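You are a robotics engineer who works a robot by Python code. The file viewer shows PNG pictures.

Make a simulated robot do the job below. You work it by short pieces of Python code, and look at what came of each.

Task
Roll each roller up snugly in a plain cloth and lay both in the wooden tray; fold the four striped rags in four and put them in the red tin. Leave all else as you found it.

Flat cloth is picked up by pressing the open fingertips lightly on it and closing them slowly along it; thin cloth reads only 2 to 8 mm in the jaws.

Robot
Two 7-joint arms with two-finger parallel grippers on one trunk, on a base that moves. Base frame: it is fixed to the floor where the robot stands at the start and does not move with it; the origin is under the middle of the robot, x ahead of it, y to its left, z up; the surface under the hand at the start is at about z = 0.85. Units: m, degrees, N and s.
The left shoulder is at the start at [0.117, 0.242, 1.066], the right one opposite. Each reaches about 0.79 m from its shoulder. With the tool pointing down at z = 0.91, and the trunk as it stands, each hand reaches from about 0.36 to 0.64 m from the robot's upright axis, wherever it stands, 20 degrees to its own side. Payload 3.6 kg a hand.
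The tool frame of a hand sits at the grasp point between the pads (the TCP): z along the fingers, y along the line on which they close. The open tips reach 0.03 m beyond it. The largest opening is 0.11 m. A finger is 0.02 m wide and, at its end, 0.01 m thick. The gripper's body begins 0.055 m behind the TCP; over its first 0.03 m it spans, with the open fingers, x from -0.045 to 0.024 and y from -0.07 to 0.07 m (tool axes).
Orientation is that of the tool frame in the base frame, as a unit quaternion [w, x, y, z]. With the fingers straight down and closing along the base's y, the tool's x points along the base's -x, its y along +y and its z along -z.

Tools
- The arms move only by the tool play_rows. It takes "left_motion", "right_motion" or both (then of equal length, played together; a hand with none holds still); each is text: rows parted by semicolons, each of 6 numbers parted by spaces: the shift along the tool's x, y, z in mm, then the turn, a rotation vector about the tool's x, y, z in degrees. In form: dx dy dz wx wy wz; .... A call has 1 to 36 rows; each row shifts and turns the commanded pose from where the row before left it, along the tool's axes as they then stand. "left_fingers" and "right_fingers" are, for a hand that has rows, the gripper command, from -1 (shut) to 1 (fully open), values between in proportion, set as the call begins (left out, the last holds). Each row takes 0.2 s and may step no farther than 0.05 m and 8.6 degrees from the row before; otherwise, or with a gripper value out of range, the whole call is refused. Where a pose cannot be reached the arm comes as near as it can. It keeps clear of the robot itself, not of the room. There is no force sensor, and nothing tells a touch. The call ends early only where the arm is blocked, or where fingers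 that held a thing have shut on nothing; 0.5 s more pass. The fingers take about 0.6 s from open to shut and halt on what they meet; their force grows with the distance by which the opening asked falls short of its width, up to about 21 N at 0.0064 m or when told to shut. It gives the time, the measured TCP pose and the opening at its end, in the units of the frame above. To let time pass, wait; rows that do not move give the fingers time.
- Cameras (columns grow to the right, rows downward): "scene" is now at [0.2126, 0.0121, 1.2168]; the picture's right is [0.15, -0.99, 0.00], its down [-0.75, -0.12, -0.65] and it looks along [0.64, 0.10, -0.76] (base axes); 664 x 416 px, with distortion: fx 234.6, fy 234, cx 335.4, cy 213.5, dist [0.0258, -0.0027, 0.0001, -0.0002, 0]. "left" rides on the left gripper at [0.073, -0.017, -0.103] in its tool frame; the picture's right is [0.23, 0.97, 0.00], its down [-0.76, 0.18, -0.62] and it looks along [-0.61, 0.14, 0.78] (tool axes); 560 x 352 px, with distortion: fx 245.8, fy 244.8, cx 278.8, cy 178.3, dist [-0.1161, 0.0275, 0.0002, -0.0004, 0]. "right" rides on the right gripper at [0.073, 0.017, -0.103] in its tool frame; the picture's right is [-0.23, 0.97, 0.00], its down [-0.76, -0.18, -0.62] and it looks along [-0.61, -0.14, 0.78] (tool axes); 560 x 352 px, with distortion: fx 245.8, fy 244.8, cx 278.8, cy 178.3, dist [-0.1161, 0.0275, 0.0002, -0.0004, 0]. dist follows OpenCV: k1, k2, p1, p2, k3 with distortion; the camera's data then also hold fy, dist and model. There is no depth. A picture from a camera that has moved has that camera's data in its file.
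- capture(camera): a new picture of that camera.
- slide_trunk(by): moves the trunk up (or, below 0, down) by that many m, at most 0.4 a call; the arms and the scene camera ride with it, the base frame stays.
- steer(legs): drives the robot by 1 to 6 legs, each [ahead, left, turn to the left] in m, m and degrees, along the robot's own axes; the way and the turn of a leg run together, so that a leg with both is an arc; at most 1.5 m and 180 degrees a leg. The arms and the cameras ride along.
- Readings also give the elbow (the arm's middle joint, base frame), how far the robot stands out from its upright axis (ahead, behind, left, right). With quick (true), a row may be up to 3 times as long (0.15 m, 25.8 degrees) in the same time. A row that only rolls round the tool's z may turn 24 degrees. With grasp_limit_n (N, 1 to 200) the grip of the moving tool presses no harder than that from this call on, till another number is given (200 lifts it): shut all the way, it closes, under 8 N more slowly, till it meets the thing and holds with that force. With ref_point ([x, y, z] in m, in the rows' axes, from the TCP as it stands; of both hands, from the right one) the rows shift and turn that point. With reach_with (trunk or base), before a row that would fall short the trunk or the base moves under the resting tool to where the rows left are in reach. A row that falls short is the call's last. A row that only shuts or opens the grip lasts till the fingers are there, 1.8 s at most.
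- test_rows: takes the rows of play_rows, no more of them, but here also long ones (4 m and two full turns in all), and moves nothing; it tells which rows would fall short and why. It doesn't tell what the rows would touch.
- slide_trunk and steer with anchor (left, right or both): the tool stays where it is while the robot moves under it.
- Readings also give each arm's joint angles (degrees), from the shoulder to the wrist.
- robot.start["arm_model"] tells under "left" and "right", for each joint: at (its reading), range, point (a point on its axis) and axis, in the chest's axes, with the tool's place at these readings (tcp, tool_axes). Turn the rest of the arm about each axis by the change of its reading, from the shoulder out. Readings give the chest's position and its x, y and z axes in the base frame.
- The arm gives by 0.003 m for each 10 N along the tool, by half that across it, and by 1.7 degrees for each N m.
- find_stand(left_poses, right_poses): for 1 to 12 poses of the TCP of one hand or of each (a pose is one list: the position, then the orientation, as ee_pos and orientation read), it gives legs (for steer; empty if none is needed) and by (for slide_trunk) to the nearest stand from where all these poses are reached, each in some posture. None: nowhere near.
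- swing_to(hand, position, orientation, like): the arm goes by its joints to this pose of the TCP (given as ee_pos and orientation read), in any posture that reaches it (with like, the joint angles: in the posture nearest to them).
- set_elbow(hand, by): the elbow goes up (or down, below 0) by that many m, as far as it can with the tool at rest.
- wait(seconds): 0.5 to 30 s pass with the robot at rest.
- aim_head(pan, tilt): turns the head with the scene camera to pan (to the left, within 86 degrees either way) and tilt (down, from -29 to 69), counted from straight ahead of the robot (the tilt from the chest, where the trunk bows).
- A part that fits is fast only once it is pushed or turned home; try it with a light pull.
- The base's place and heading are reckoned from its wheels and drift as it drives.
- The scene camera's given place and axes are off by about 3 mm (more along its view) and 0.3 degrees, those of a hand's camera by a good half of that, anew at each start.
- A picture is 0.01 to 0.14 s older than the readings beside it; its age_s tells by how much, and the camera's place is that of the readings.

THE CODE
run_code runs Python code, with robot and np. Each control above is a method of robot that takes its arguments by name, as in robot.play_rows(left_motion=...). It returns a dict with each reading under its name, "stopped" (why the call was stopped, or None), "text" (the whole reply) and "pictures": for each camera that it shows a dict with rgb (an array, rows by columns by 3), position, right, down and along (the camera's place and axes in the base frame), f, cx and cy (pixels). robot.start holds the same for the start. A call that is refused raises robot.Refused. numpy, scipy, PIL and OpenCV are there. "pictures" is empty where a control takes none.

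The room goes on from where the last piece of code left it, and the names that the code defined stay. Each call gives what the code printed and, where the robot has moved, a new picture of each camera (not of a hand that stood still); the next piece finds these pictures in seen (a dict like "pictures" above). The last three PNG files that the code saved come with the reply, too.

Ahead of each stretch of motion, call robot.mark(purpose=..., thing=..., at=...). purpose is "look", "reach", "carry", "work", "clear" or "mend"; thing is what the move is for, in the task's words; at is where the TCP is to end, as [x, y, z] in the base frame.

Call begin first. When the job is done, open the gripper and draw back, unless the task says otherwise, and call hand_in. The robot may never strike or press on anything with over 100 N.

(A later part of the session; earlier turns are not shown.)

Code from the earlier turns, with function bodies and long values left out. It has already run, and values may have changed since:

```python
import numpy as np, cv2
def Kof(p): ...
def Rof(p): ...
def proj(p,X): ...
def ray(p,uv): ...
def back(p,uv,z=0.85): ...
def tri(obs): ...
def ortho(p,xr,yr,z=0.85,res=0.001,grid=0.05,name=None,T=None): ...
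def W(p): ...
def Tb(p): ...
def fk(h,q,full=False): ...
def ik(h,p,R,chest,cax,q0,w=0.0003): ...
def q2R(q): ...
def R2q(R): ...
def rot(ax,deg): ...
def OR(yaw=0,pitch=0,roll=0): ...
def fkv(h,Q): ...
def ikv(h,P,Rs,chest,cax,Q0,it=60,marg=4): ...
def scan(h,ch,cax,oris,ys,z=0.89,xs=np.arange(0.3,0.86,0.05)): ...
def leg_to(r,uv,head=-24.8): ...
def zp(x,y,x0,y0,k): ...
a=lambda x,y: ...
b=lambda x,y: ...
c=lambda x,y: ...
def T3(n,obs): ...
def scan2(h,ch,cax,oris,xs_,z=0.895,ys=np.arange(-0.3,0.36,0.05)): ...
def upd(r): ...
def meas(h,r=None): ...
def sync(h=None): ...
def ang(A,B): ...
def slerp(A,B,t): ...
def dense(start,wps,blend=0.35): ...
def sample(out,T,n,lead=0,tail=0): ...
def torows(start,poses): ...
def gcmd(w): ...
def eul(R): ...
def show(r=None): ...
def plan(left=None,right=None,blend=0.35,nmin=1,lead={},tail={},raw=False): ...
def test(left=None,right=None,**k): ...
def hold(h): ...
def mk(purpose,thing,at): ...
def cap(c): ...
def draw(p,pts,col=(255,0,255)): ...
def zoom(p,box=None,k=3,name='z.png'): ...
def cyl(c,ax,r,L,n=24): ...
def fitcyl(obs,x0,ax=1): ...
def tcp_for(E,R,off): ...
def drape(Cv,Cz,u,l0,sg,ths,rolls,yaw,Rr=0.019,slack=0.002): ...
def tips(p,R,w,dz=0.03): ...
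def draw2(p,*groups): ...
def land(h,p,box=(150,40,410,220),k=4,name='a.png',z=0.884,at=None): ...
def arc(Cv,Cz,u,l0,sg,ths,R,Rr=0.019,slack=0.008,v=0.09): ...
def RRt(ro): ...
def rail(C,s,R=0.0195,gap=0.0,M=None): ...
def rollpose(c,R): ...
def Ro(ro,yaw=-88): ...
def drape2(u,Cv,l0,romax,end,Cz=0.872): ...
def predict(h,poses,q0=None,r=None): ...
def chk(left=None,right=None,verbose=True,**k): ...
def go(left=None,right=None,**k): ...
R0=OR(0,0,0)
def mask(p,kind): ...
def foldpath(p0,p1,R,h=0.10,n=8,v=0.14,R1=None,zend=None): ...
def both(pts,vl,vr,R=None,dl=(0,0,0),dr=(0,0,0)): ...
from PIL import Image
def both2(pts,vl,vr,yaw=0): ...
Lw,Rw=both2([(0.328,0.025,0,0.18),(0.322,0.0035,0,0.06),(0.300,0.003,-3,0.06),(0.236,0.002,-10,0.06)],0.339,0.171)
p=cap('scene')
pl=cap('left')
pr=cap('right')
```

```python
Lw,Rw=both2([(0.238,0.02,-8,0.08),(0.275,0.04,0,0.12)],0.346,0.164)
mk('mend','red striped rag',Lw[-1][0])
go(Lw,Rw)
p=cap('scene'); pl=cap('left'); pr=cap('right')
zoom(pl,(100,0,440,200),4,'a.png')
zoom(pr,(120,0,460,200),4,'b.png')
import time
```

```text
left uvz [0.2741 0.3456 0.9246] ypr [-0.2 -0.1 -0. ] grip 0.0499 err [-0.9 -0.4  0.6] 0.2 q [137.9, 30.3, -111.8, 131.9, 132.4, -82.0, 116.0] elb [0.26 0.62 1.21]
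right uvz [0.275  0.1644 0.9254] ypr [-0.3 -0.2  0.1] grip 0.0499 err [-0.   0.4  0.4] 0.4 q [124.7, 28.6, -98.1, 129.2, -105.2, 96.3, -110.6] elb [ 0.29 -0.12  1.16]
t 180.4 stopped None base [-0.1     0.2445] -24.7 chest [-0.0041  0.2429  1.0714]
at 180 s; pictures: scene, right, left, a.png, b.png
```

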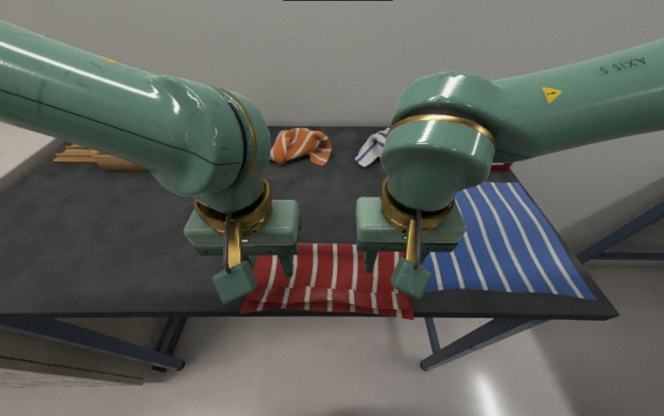

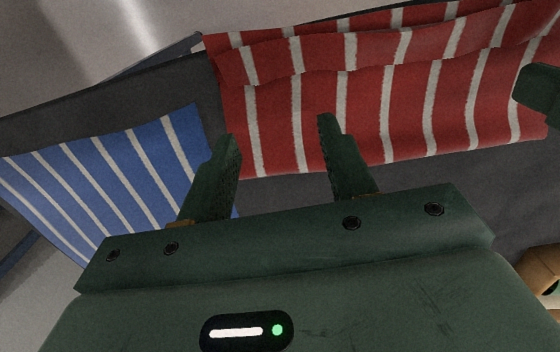

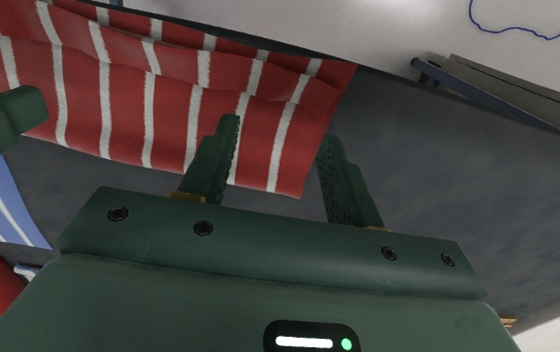

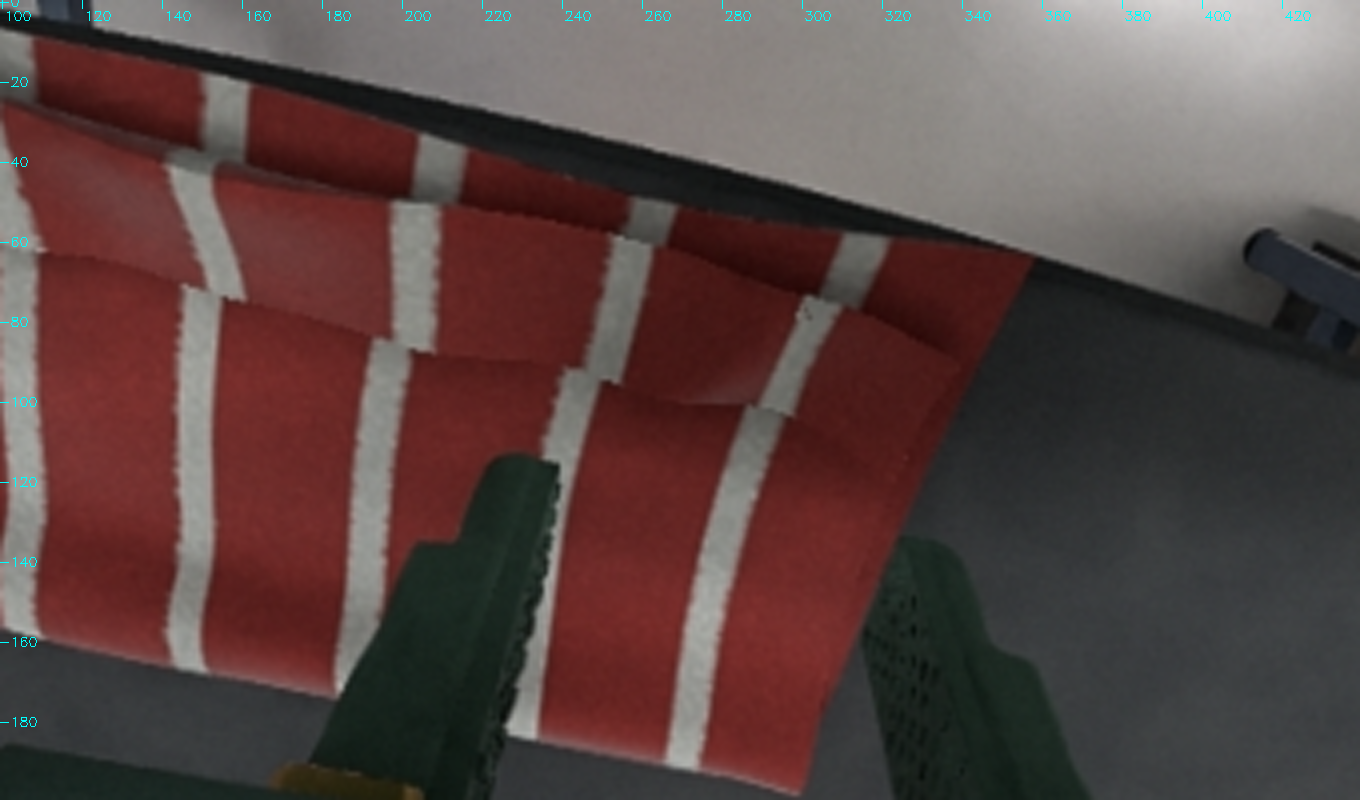

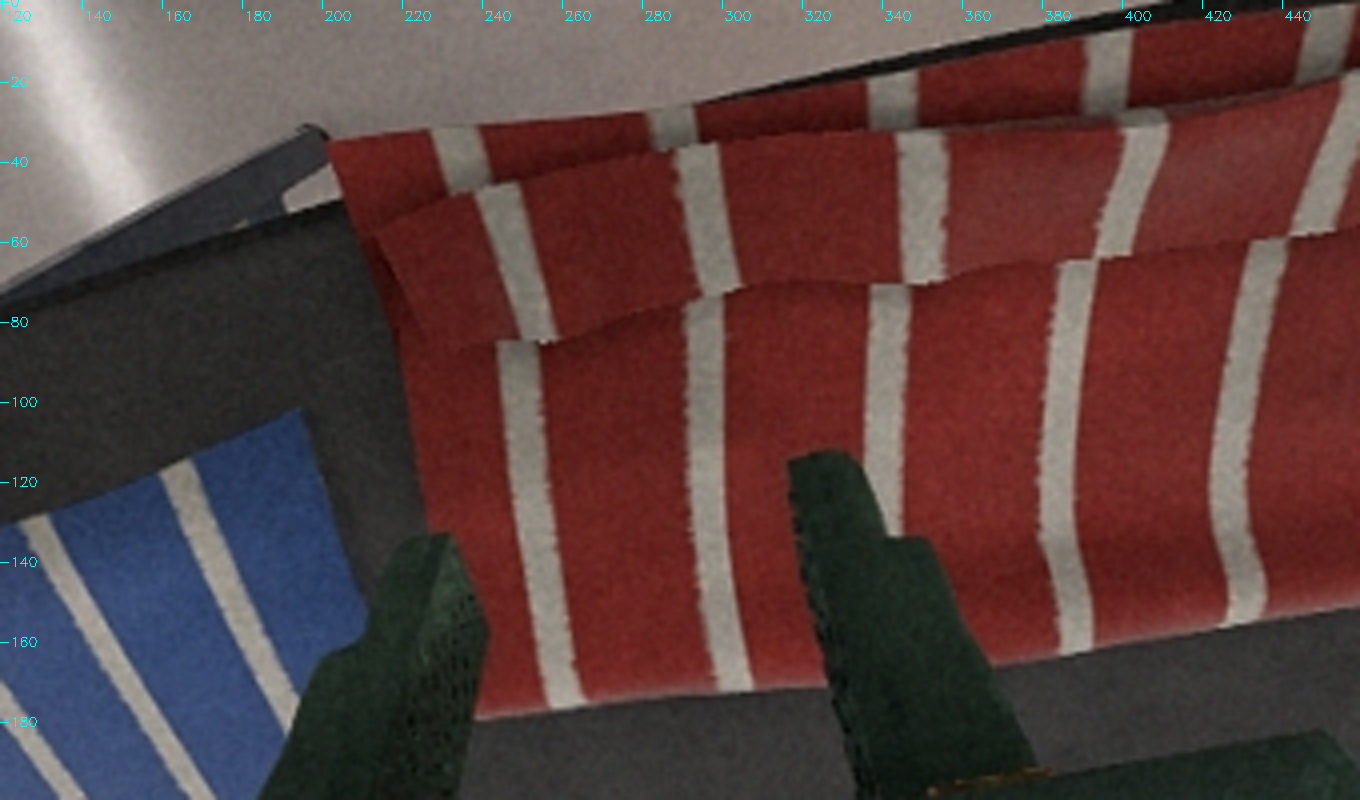

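```python
ortho(p,(0.18,0.42),(0.08,0.44),z=0.856,res=0.0004,T=W,name='a.png',grid=0.02)
ortho(pl,(0.18,0.42),(0.08,0.44),z=0.856,res=0.0004,T=W,name='b.png',grid=0.02)
ortho(pr,(0.18,0.42),(0.08,0.44),z=0.856,res=0.0004,T=W,name='c.png',grid=0.02)
```

```text
at 180 s; pictures: a.png, b.png, c.png
```

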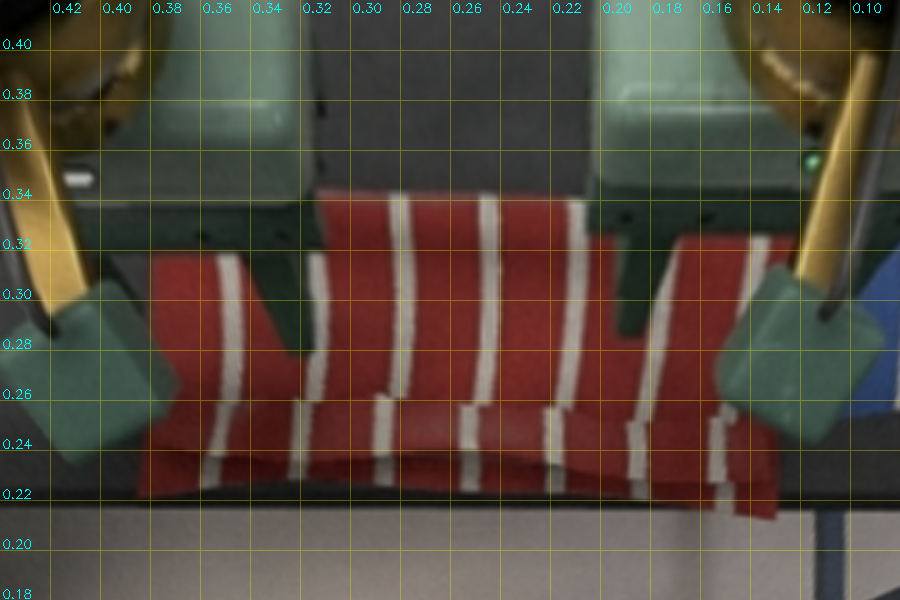

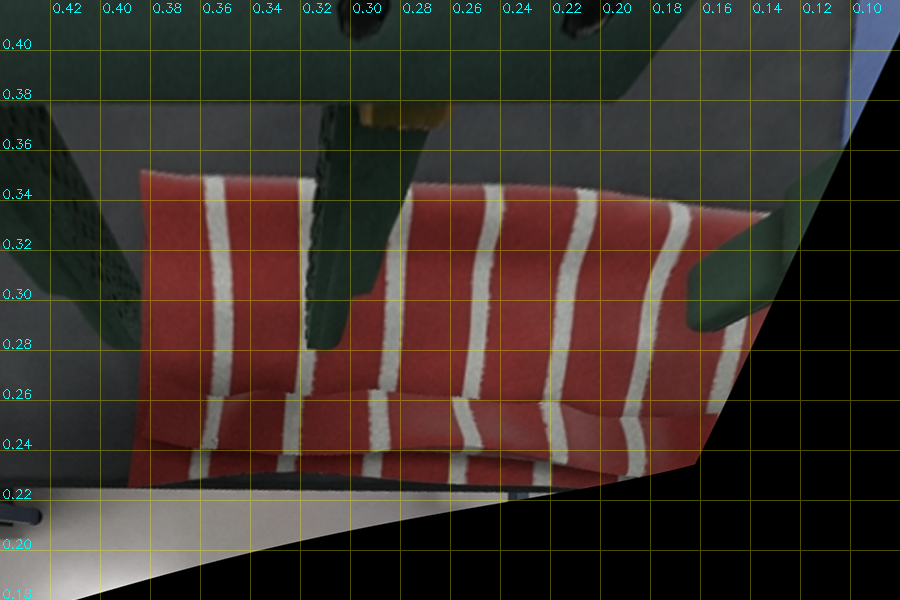

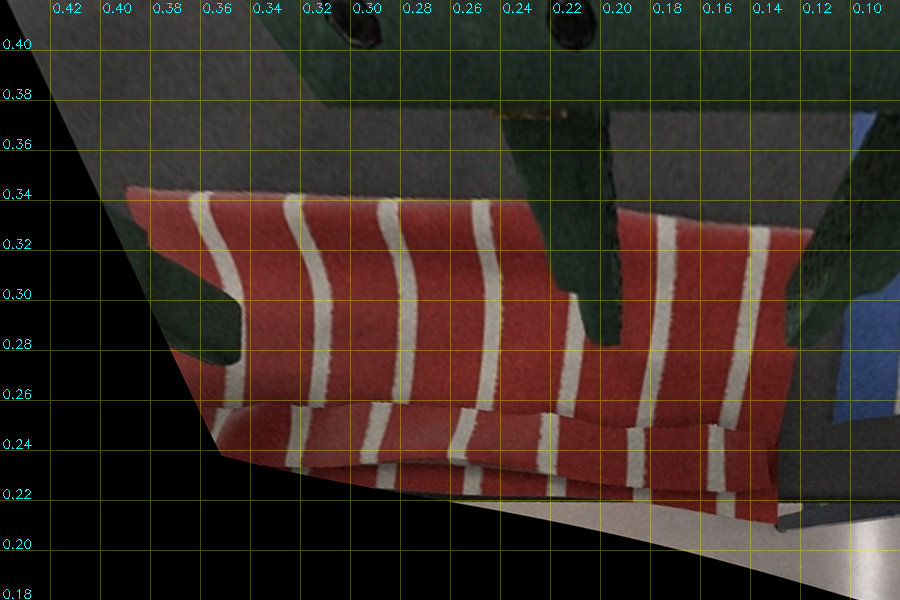

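```python
A=lambda *x: np.array(x,float)
Lw=[(A(0.335,0.350,0.905),R0,0.15),(A(0.335,0.350,0.8825),R0,0.05)]
Rw=[(A(0.318,0.152,0.906),R0,0.15),(A(0.318,0.152,0.8840),R0,0.05)]
mk('mend','red striped rag',Lw[-1][0])
go(Lw,Rw,lg=0.034,rg=0.034,blend=0.25)
pl=cap('left'); pr=cap('right')
def two(pl,pr,name='b.png',box=(140,20,420,220),k=3):
    x0,y0,x1,y1=box
    Image.fromarray(cv2.resize(np.hstack([pl['rgb'][y0:y1,x0:x1],pr['rgb'][y0:y1,x0:x1]]),None,fx=k,fy=k,interpolation=cv2.INTER_CUBIC)).save(name)
two(pl,pr)
```

```text
left uvz [0.3337 0.3496 0.8842] ypr [-0.   0.3  0.2] grip 0.0342 err [-1.3 -0.4  1.7] 0.4 q [129.7, 29.6, -114.9, 121.1, 125.5, -82.1, 108.1] elb [0.28 0.62 1.17]
right uvz [0.3176 0.1524 0.8859] ypr [-0.3 -0.2  0.1] grip 0.0339 err [-0.4  0.4  1.9] 0.4 q [120.7, 30.2, -104.1, 122.9, -109.7, 92.6, -117.0] elb [ 0.29 -0.13  1.13]
t 181.8 stopped None base [-0.1001  0.2445] -24.7 chest [-0.0046  0.2429  1.0716]
at 182 s; pictures: scene, right, left, b.png
```

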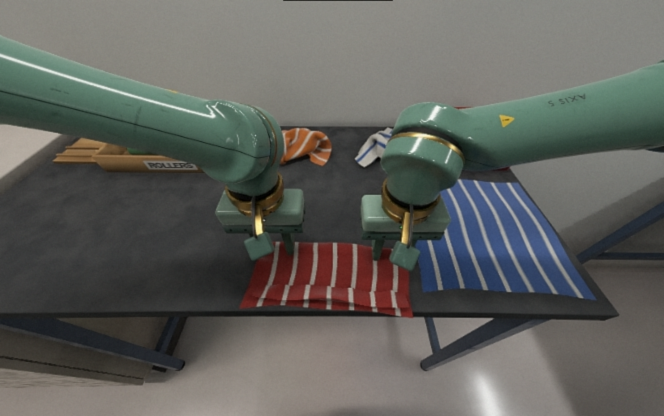

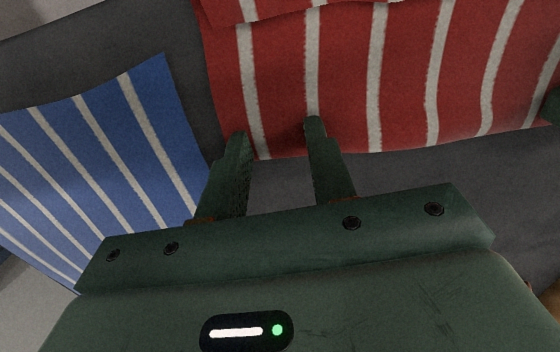

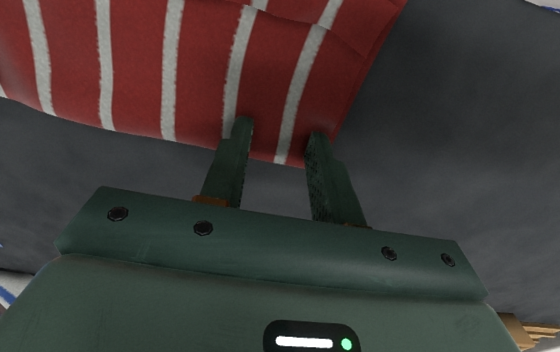

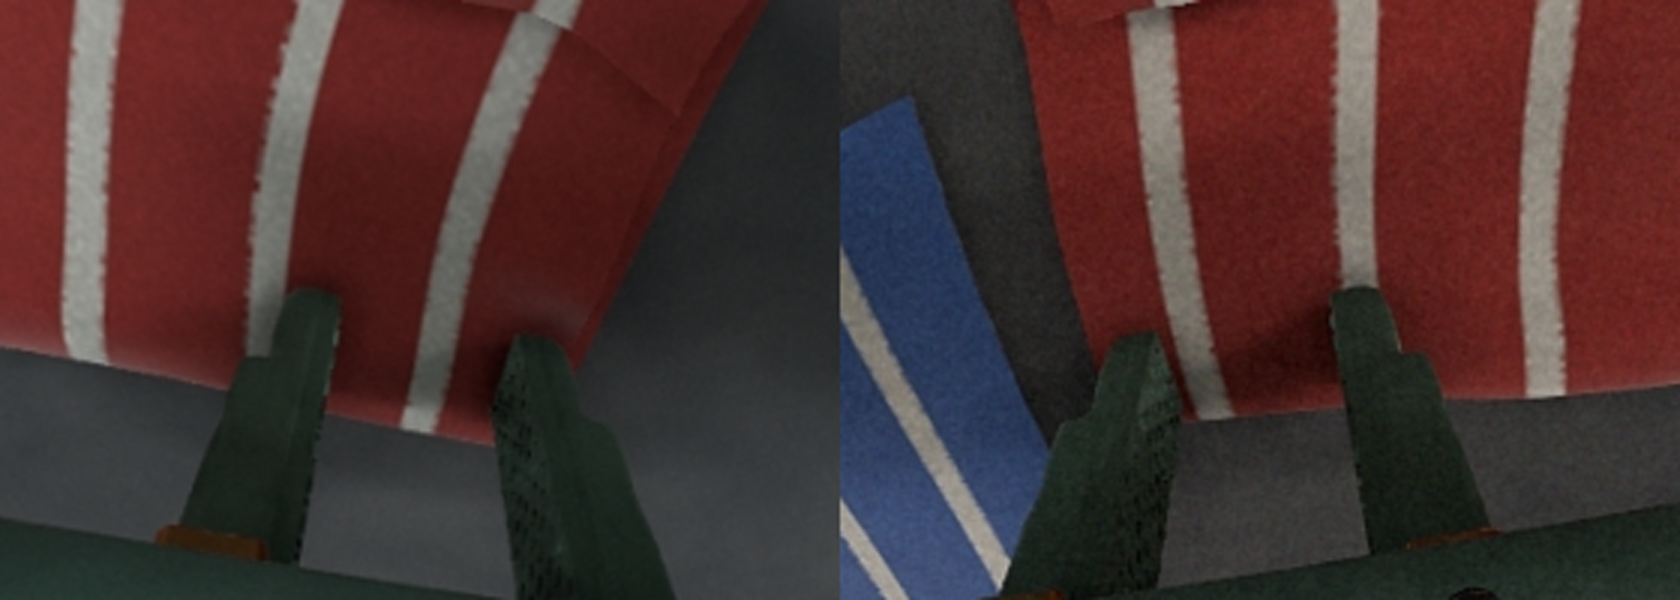

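```python
Lw=[(A(0.335,0.335,0.8825),R0,0.08)]
Rw=[(A(0.318,0.167,0.8840),R0,0.08)]
go(Lw,Rw,lg=0.0,rg=0.0,tail={'left':3,'right':3})
pl=cap('left'); pr=cap('right'); two(pl,pr)
```

```text
left uvz [0.3344 0.3348 0.8843] ypr [-0.3  0.1  0.2] grip 0.0019 err [-0.6 -0.2  1.8] 0.4 q [129.4, 26.7, -114.4, 119.4, 126.4, -81.9, 108.8] elb [0.28 0.6  1.17]
right uvz [0.3169 0.1671 0.8857] ypr [-0. -0. -0.] grip 0.0054 err [-1.1  0.1  1.7] 0.0 q [120.4, 27.1, -103.5, 121.5, -109.8, 92.8, -115.7] elb [ 0.3  -0.12  1.13]
t 182.7 stopped None base [-0.1     0.2445] -24.7 chest [-0.0046  0.2427  1.0715]
at 183 s; pictures: scene, right, left, b.png
```

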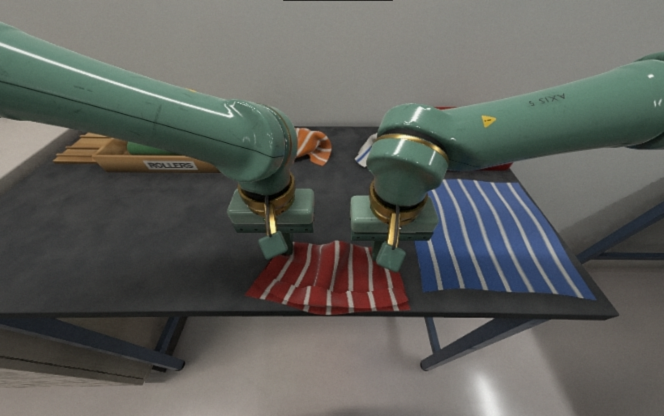

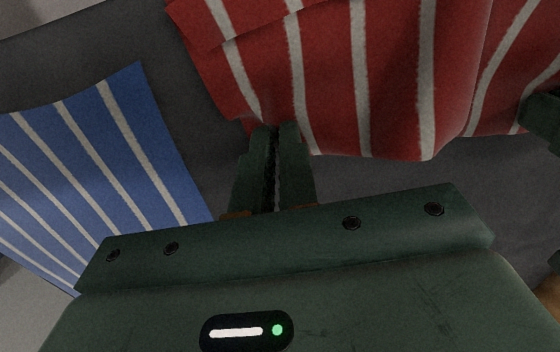

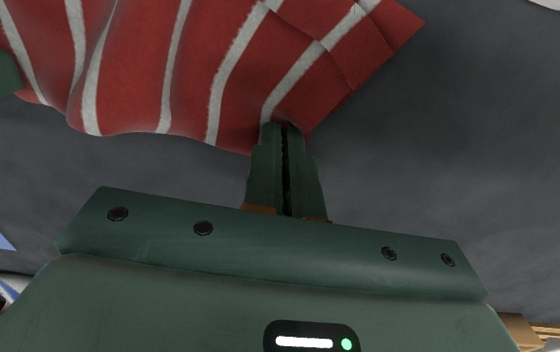

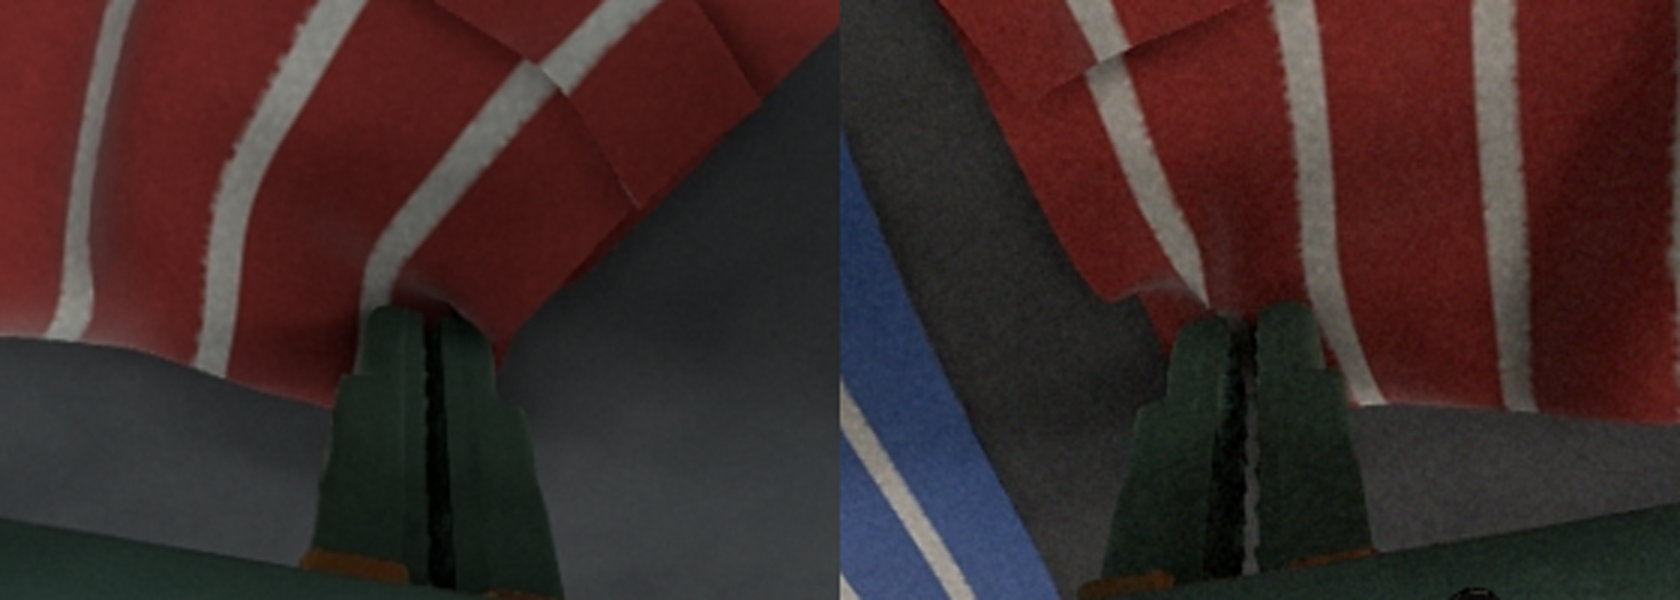

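```python
Lw=[(A(0.335,0.340,0.93),OR(0,5,0),0.12),(A(0.335,0.342,1.04),OR(0,20,0),0.18)]
Rw=[(A(0.325,0.162,0.931),OR(0,5,0),0.12),(A(0.335,0.160,1.041),OR(0,20,0),0.18)]
chk(Lw,Rw); r=test(Lw,Rw)
if 'every row' in r['text']:
    mk('mend','red striped rag',Lw[-1][0])
    go(Lw,Rw)
    p=cap('scene'); pl=cap('left'); pr=cap('right')
    zoom(p,(200,150,480,340),5,'a.png')
```

```text
left 6 rows; elbow min z 1.184 end [0.21 0.62 1.27] ik err 0.0000 margins [18. 51. 33. 19. 30. 74. 58.] q end [ 152.   31. -107.  125.  134.  -90.  114.]
right 6 rows; elbow min z 1.146 end [ 0.25 -0.13  1.23] ik err 0.0000 margins [28. 51. 44. 20. 54. 62. 52.] q end [ 142.   30.  -95.  123. -109.  102. -120.]
6 rows: every row is in reach
left uvz [0.3336 0.341  1.0402] ypr [-0.3 20.2  0. ] grip 0.0 err [-1.4 -1.   0.2] 0.3 q [153.0, 30.9, -107.0, 125.3, 134.2, -89.4, 114.5] elb [0.21 0.62 1.27]
right uvz [0.3355 0.1606 1.0409] ypr [ 0.1 19.6  0.1] grip 0.0016 err [ 0.5  0.6 -0.1] 0.4 q [141.8, 29.7, -95.3, 123.0, -108.2, 102.2, -119.7] elb [ 0.25 -0.13  1.23]
t 184.5 stopped None base [-0.0999  0.2444] -24.7 chest [-0.0035  0.2427  1.0713]
at 186 s; pictures: scene, right, left, a.png
```

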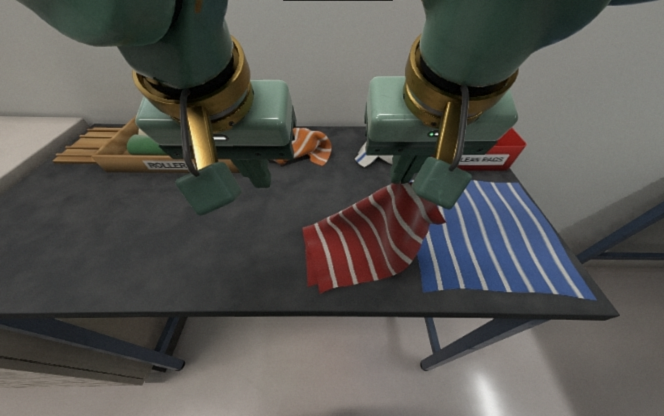

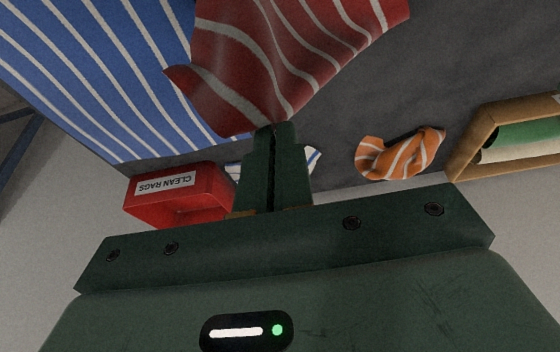

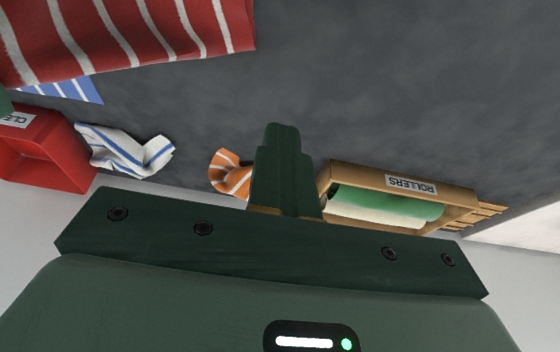

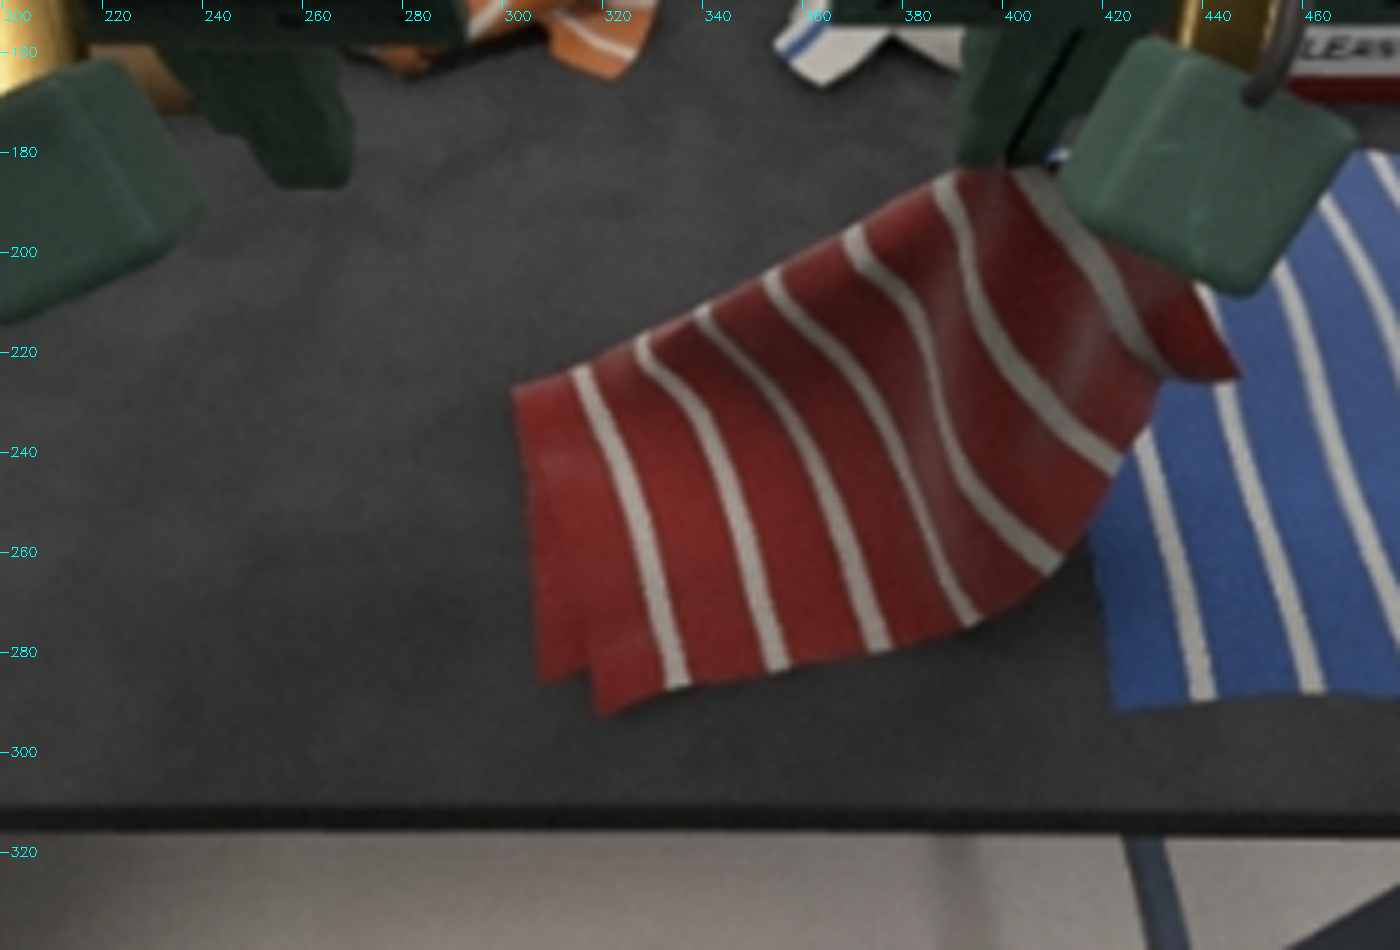

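```python
for uv in [(302,227),(307,286),(319,293),(316,283),(335,287),(355,283),(375,279),(394,274),(314,223),(328,217),(340,211)]:
    print(uv,Tb(back(p,uv,0.853)))
ortho(p,(0.20,0.52),(0.0,0.40),z=0.853,res=0.0005,T=W,name='a.png',grid=0.02)
zoom(pr,(120,0,460,200),4,'b.png')
zoom(pl,(0,0,300,130),4,'c.png')
```

```text
(302, 227) [[0.3809 0.3075 0.853 ]]
(307, 286) [[0.2632 0.2886 0.853 ]]
(319, 293) [[0.2518 0.2688 0.853 ]]
(316, 283) [[0.2682 0.2744 0.853 ]]
(335, 287) [[0.2615 0.2437 0.853 ]]
(355, 283) [[0.2682 0.2114 0.853 ]]
(375, 279) [[0.2751 0.1783 0.853 ]]
(394, 274) [[0.2839 0.1459 0.853 ]]
(314, 223) [[0.3907 0.285  0.853 ]]
(328, 217) [[0.4058 0.2579 0.853 ]]
(340, 211) [[0.4216 0.2338 0.853 ]]
at 186 s; pictures: a.png, b.png, c.png
```

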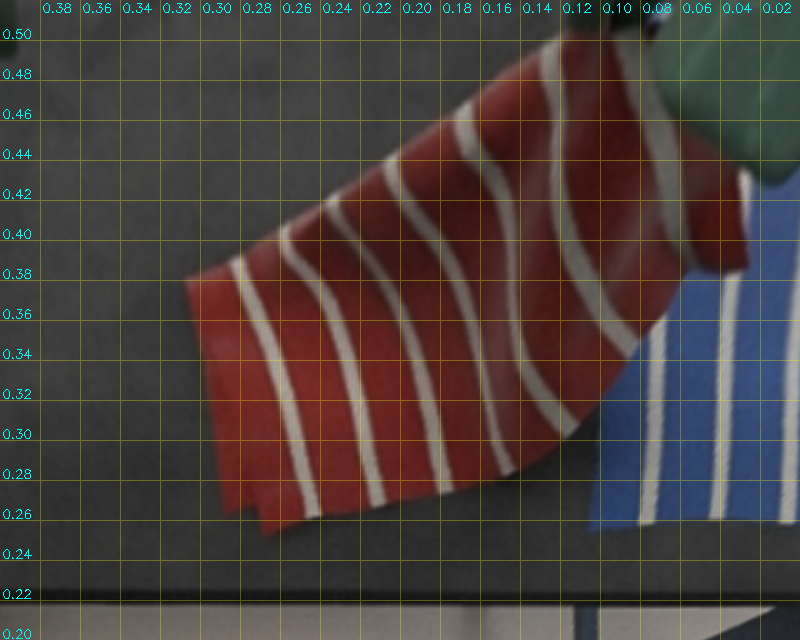

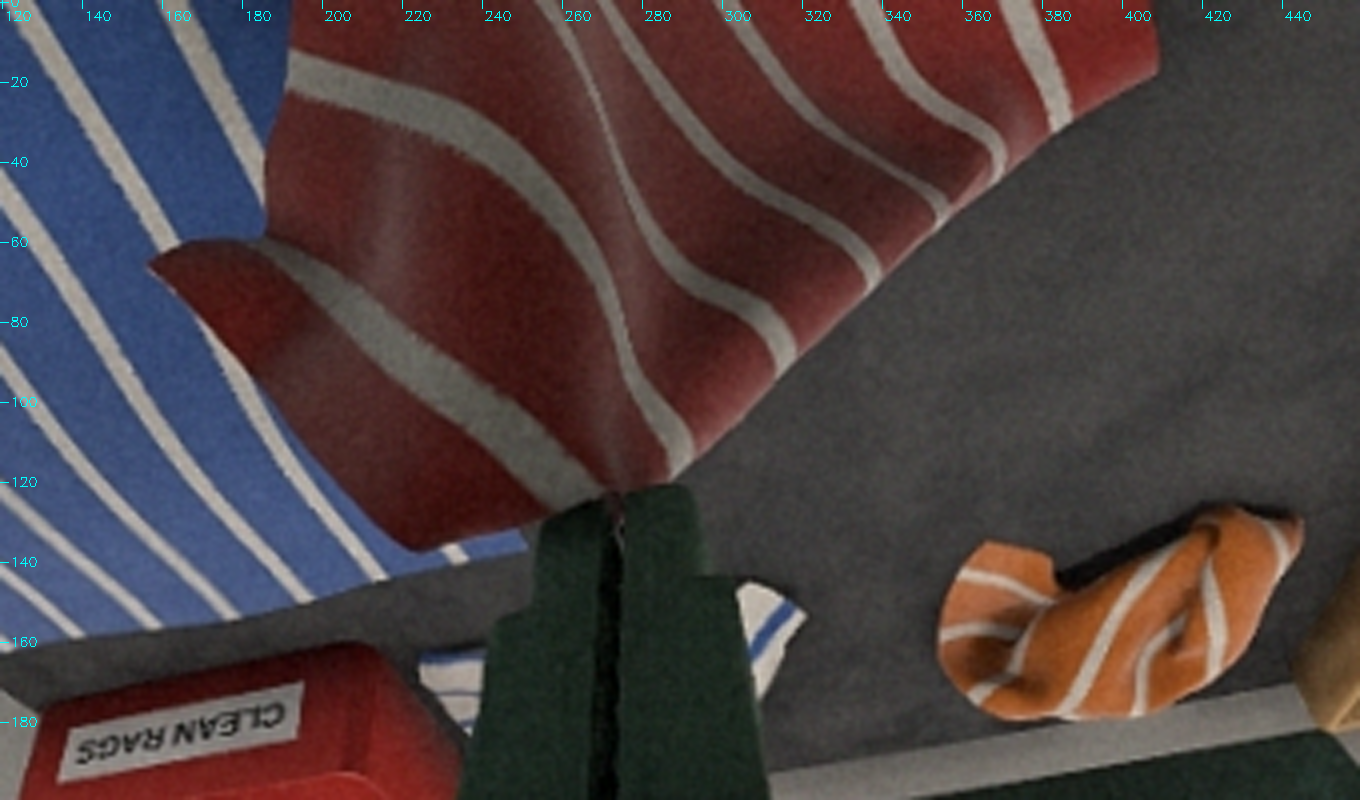

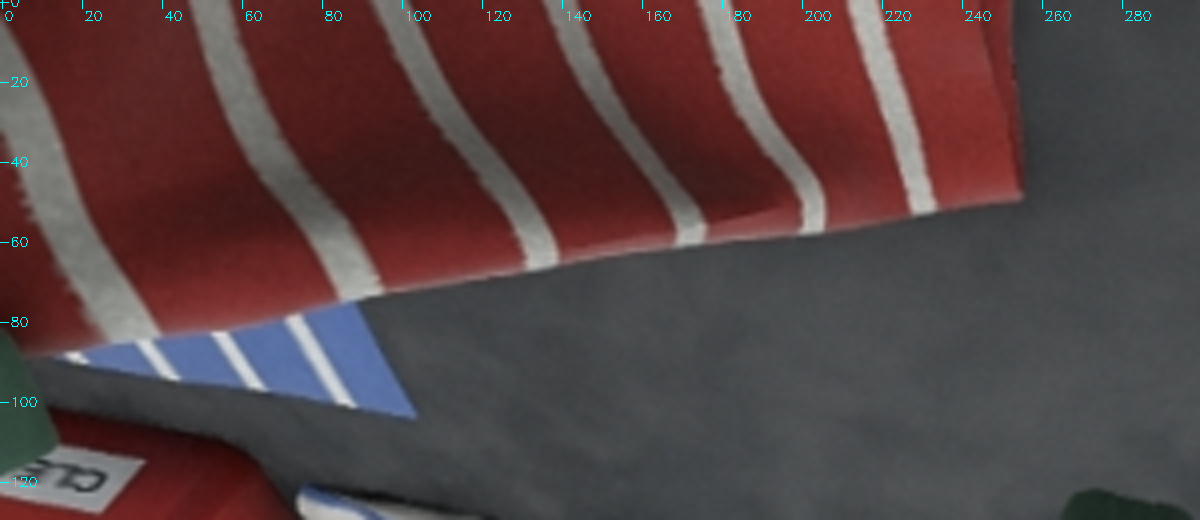

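```python
Rw=[(A(0.385,0.122,0.975),OR(6,12,0),0.14),(A(0.420,0.102,0.915),OR(11,4,0),0.12),(A(0.428,0.098,0.893),OR(12,0,0),0.08)]
Lw=[(A(0.36,0.47,1.04),OR(0,10,0),0.15)]
chk(Lw,Rw); r=test(Lw,Rw)
if 'every row' in r['text']:
    mk('work','red striped rag',Rw[-1][0])
    go(Lw,Rw,lg=0.034)
    p=cap('scene'); pr=cap('right')
    ortho(p,(0.20,0.52),(0.0,0.40),z=0.853,res=0.0005,T=W,name='a.png',grid=0.02)
```

```text
left 8 rows; elbow min z 1.212 end [0.17 0.71 1.21] ik err 0.0000 margins [17. 57. 34. 19. 20. 61. 60.] q end [ 152.   52. -113.  120.  144. -103.   95.]
right 8 rows; elbow min z 1.139 end [ 0.28 -0.15  1.14] ik err 0.0000 margins [31. 55. 37. 22. 54. 64. 17.] q end [ 123.   33. -110.  102. -105.   93. -155.]
8 rows: every row is in reach
left uvz [0.3583 0.4691 1.0404] ypr [-0.1 10.2 -0.2] grip 0.0339 err [-1.7 -0.9  0.4] 0.3 q [151.9, 52.0, -112.5, 120.4, 144.1, -102.7, 95.0] elb [0.17 0.71 1.21]
right uvz [0.4285 0.0982 0.8925] ypr [11.8 -0.1  0.2] grip 0.0016 err [ 0.5  0.2 -0.5] 0.3 q [122.9, 33.2, -109.6, 101.8, -105.1, 92.5, -154.5] elb [ 0.28 -0.15  1.14]
t 189.8 stopped None base [-0.1     0.2445] -24.7 chest [-0.0041  0.2429  1.0714]
at 190 s; pictures: scene, right, left, a.png
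```

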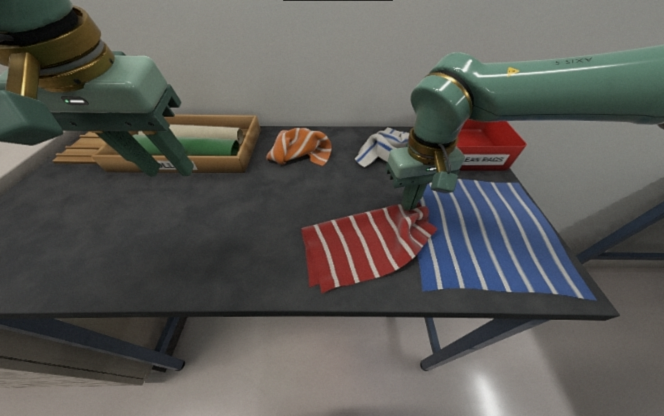

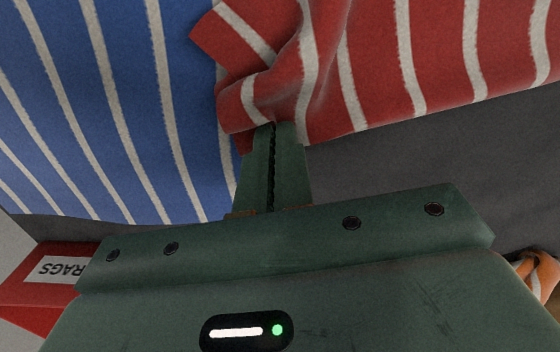

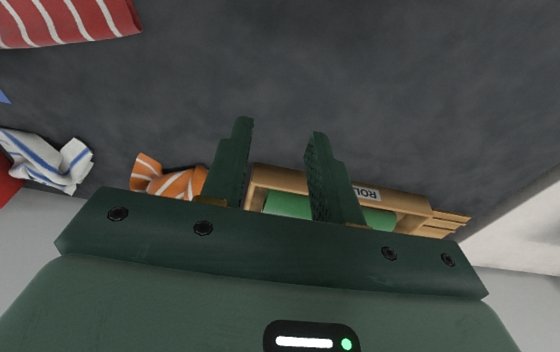

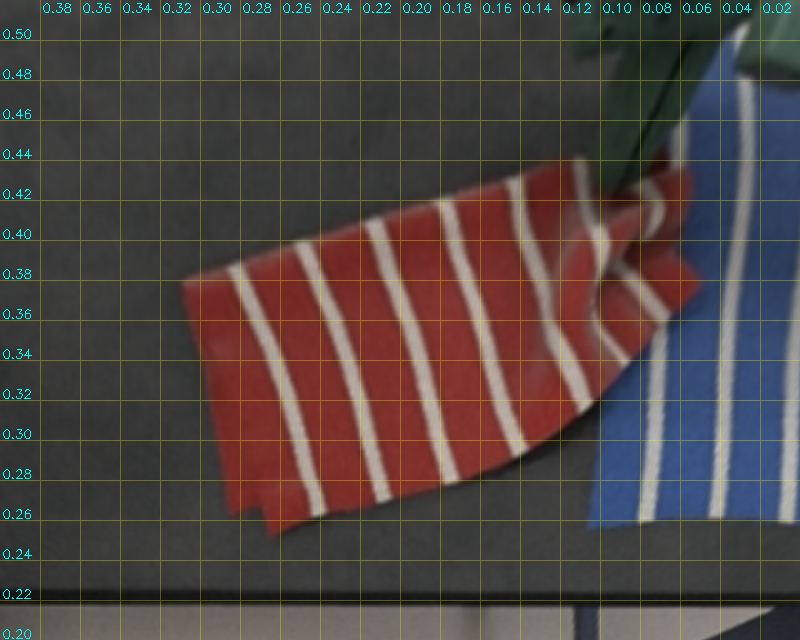

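```python
Rw=[(A(0.455,0.105,0.910),OR(16,0,0),0.10),(A(0.492,0.116,0.893),OR(22,0,0),0.08)]
chk(None,Rw); r=test(None,Rw)
if 'every row' in r['text']:
    mk('work','red striped rag',Rw[-1][0])
    go(None,Rw)
    p=cap('scene'); pr=cap('right')
    ortho(p,(0.22,0.54),(0.0,0.40),z=0.853,res=0.0005,T=W,name='a.png',grid=0.02)
    zoom(pr,(120,0,460,200),4,'b.png')
```

```text
right 5 rows; elbow min z 1.143 end [ 0.3  -0.09  1.17] ik err 0.0082 margins [42. 44. 25. 46. 60. 70.  1.] q end [ 128.   21. -122.   85.  -90.   82. -171.]
5 rows: every row is in reach
left uvz [0.3587 0.4692 1.0409] ypr [-0.1 10.2 -0.1] grip 0.0339 err [-1.3 -0.8  0.9] 0.3 q [151.7, 51.9, -112.6, 120.3, 143.9, -102.7, 95.0] elb [0.17 0.71 1.21]
right uvz [0.4918 0.1149 0.8945] ypr [20.7  1.   0.2] grip 0.0016 err [-0.2 -1.1  1.5] 1.7 q [123.7, 23.3, -114.9, 83.5, -97.7, 88.9, -172.5] elb [ 0.3  -0.1   1.15]
t 192.1 stopped None base [-0.1     0.2444] -24.7 chest [-0.0044  0.2433  1.0727]
at 192 s; pictures: scene, right, a.png, b.png
```

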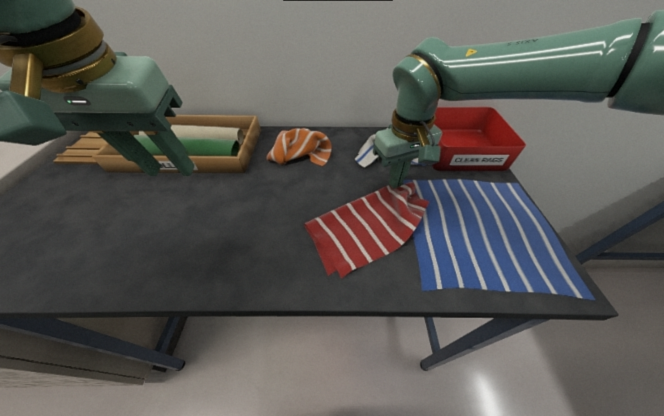

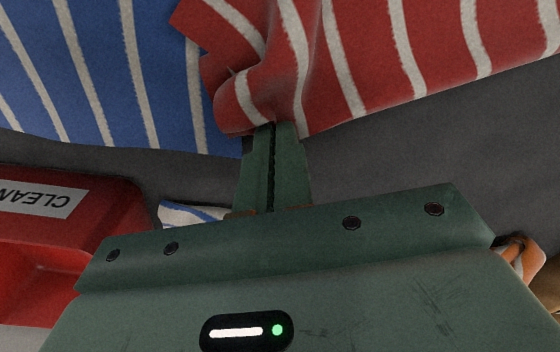

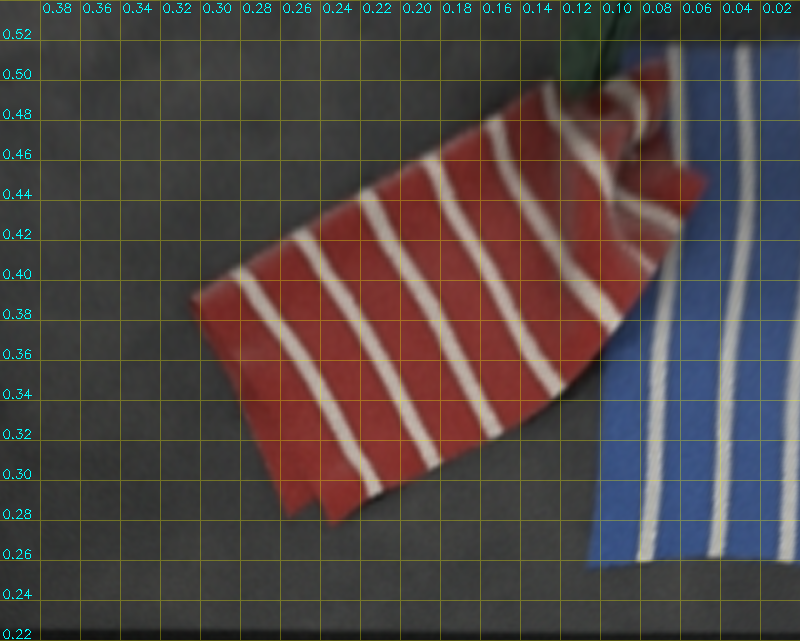

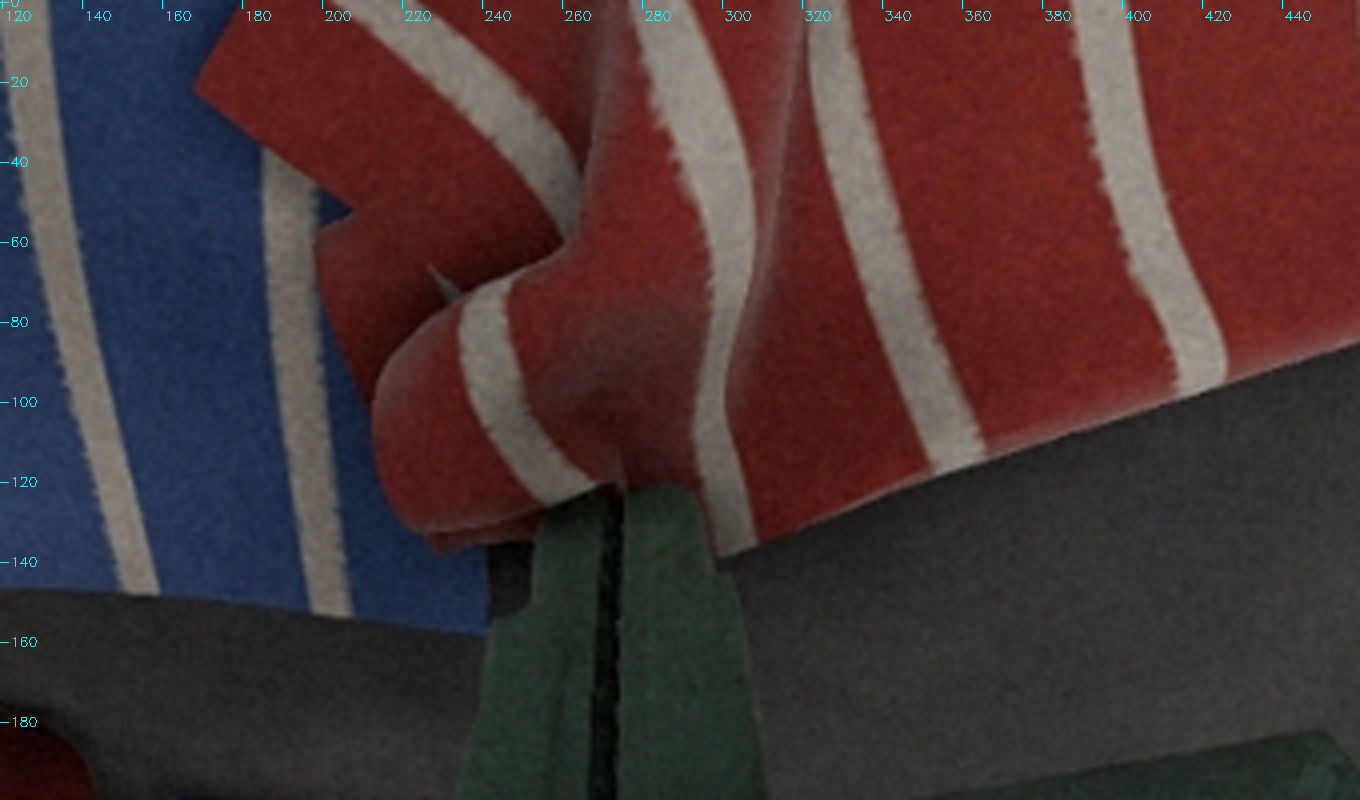

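```python
Rw=[(A(0.492,0.116,0.935),OR(20,0,0),0.10),(A(0.43,0.165,0.975),OR(26,0,0),0.18)]
chk(None,Rw,lead={'right':2}); r=test(None,Rw)
if 'every row' in r['text']:
    mk('reach','red striped rag',Rw[-1][0])
    go(None,Rw,rg=0.05,lead={'right':2})
    p=cap('scene'); pr=cap('right')
    ortho(p,(0.22,0.56),(0.0,0.40),z=0.853,res=0.0005,T=W,name='a.png',grid=0.02)
    ortho(pr,(0.22,0.56),(0.0,0.40),z=0.853,res=0.0005,T=W,name='b.png',grid=0.02)
```

```text
right 7 rows; elbow min z 1.168 end [ 0.28 -0.08  1.21] ik err 0.0108 margins [34. 43. 25. 51. 74. 71.  1.] q end [ 136.   20. -114.   93.  -89.   93. -170.]
5 rows: right hand would fall short: row 1 (row 1: joint 7 at its end (1 is at the shoulder); short by 0.016 m and 1.0 degrees; another posture of the arm reaches the last pose; with reach_with the robot looks for a place from which the rows are in reach)
at 192 s; pictures: scene
```

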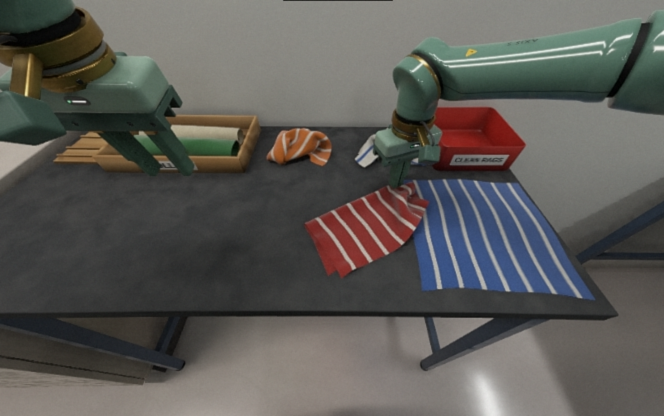

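```python
Rw=[(A(0.488,0.116,0.930),OR(14,0,0),0.10),(A(0.415,0.165,0.965),OR(18,0,0),0.18)]
chk(None,Rw,lead={'right':2}); r=test(None,Rw)
if 'every row' in r['text']:
    mk('reach','red striped rag',Rw[-1][0])
    go(None,Rw,rg=0.05,lead={'right':2})
    p=cap('scene'); pr=cap('right')
    ortho(p,(0.22,0.56),(0.0,0.40),z=0.853,res=0.0005,T=W,name='a.png',grid=0.02)
    ortho(pr,(0.22,0.56),(0.0,0.40),z=0.853,res=0.0005,T=W,name='b.png',grid=0.02)
```

```text
right 7 rows; elbow min z 1.168 end [ 0.28 -0.08  1.22] ik err 0.0082 margins [33. 43. 25. 47. 74. 75.  1.] q end [ 137.   20. -115.   97.  -87.   89. -158.]
5 rows: right hand would fall short: row 1 (row 1: joint 7 at its end (1 is at the shoulder); short by 0.016 m and 3.0 degrees; another posture of the arm reaches the last pose; with reach_with the robot looks for a place from which the rows are in reach)
at 192 s; pictures: scene
```

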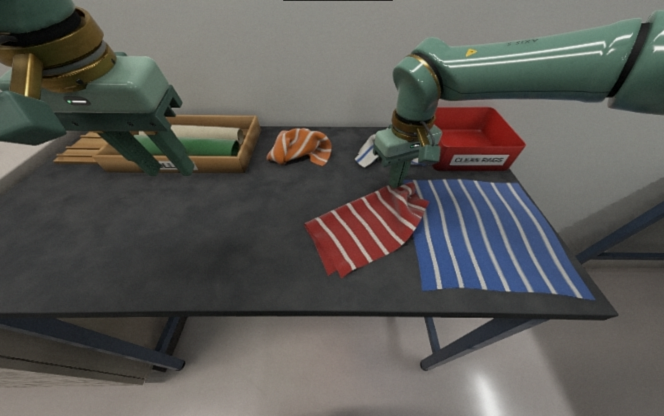

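```python
for w in ([(A(0.478,0.116,0.915),OR(10,0,0),0.10),(A(0.415,0.165,0.965),OR(18,0,0),0.18)],
          [(A(0.490,0.116,0.900),OR(12,0,0),0.10),(A(0.480,0.116,0.93),OR(8,0,0),0.10),(A(0.415,0.165,0.965),OR(18,0,0),0.18)],
          [(A(0.490,0.116,0.897),OR(18,0,0),0.10)],
          [(A(0.470,0.116,0.92),OR(14,5,0),0.06),(A(0.415,0.165,0.965),OR(18,0,0),0.18)]):
    chk(None,w); test(None,w)
```

```text
right 4 rows; elbow min z 1.156 end [ 0.29 -0.09  1.2 ] ik err 0.0000 margins [37. 45. 33. 47. 67. 69.  6.] q end [ 133.   22. -109.   97.  -95.   95. -158.]
4 rows: every row is in reach
right 6 rows; elbow min z 1.150 end [ 0.29 -0.09  1.2 ] ik err 0.0000 margins [37. 45. 32. 47. 67. 69.  4.] q end [ 133.   22. -109.   97.  -95.   95. -158.]
6 rows: every row is in reach
right 1 rows; elbow min z 1.149 end [ 0.3  -0.09  1.15] ik err 0.0000 margins [46. 46. 32. 61. 67. 74.  1.] q end [ 124.   23. -115.   83.  -97.   90. -171.]
1 rows: every row is in reach
right 5 rows; elbow min z 1.154 end [ 0.29 -0.09  1.2 ] ik err 0.0000 margins [37. 45. 32. 47. 64. 69.  3.] q end [ 133.   22. -109.   97.  -95.   95. -158.]
5 rows: every row is in reach
at 192 s; pictures: scene
```

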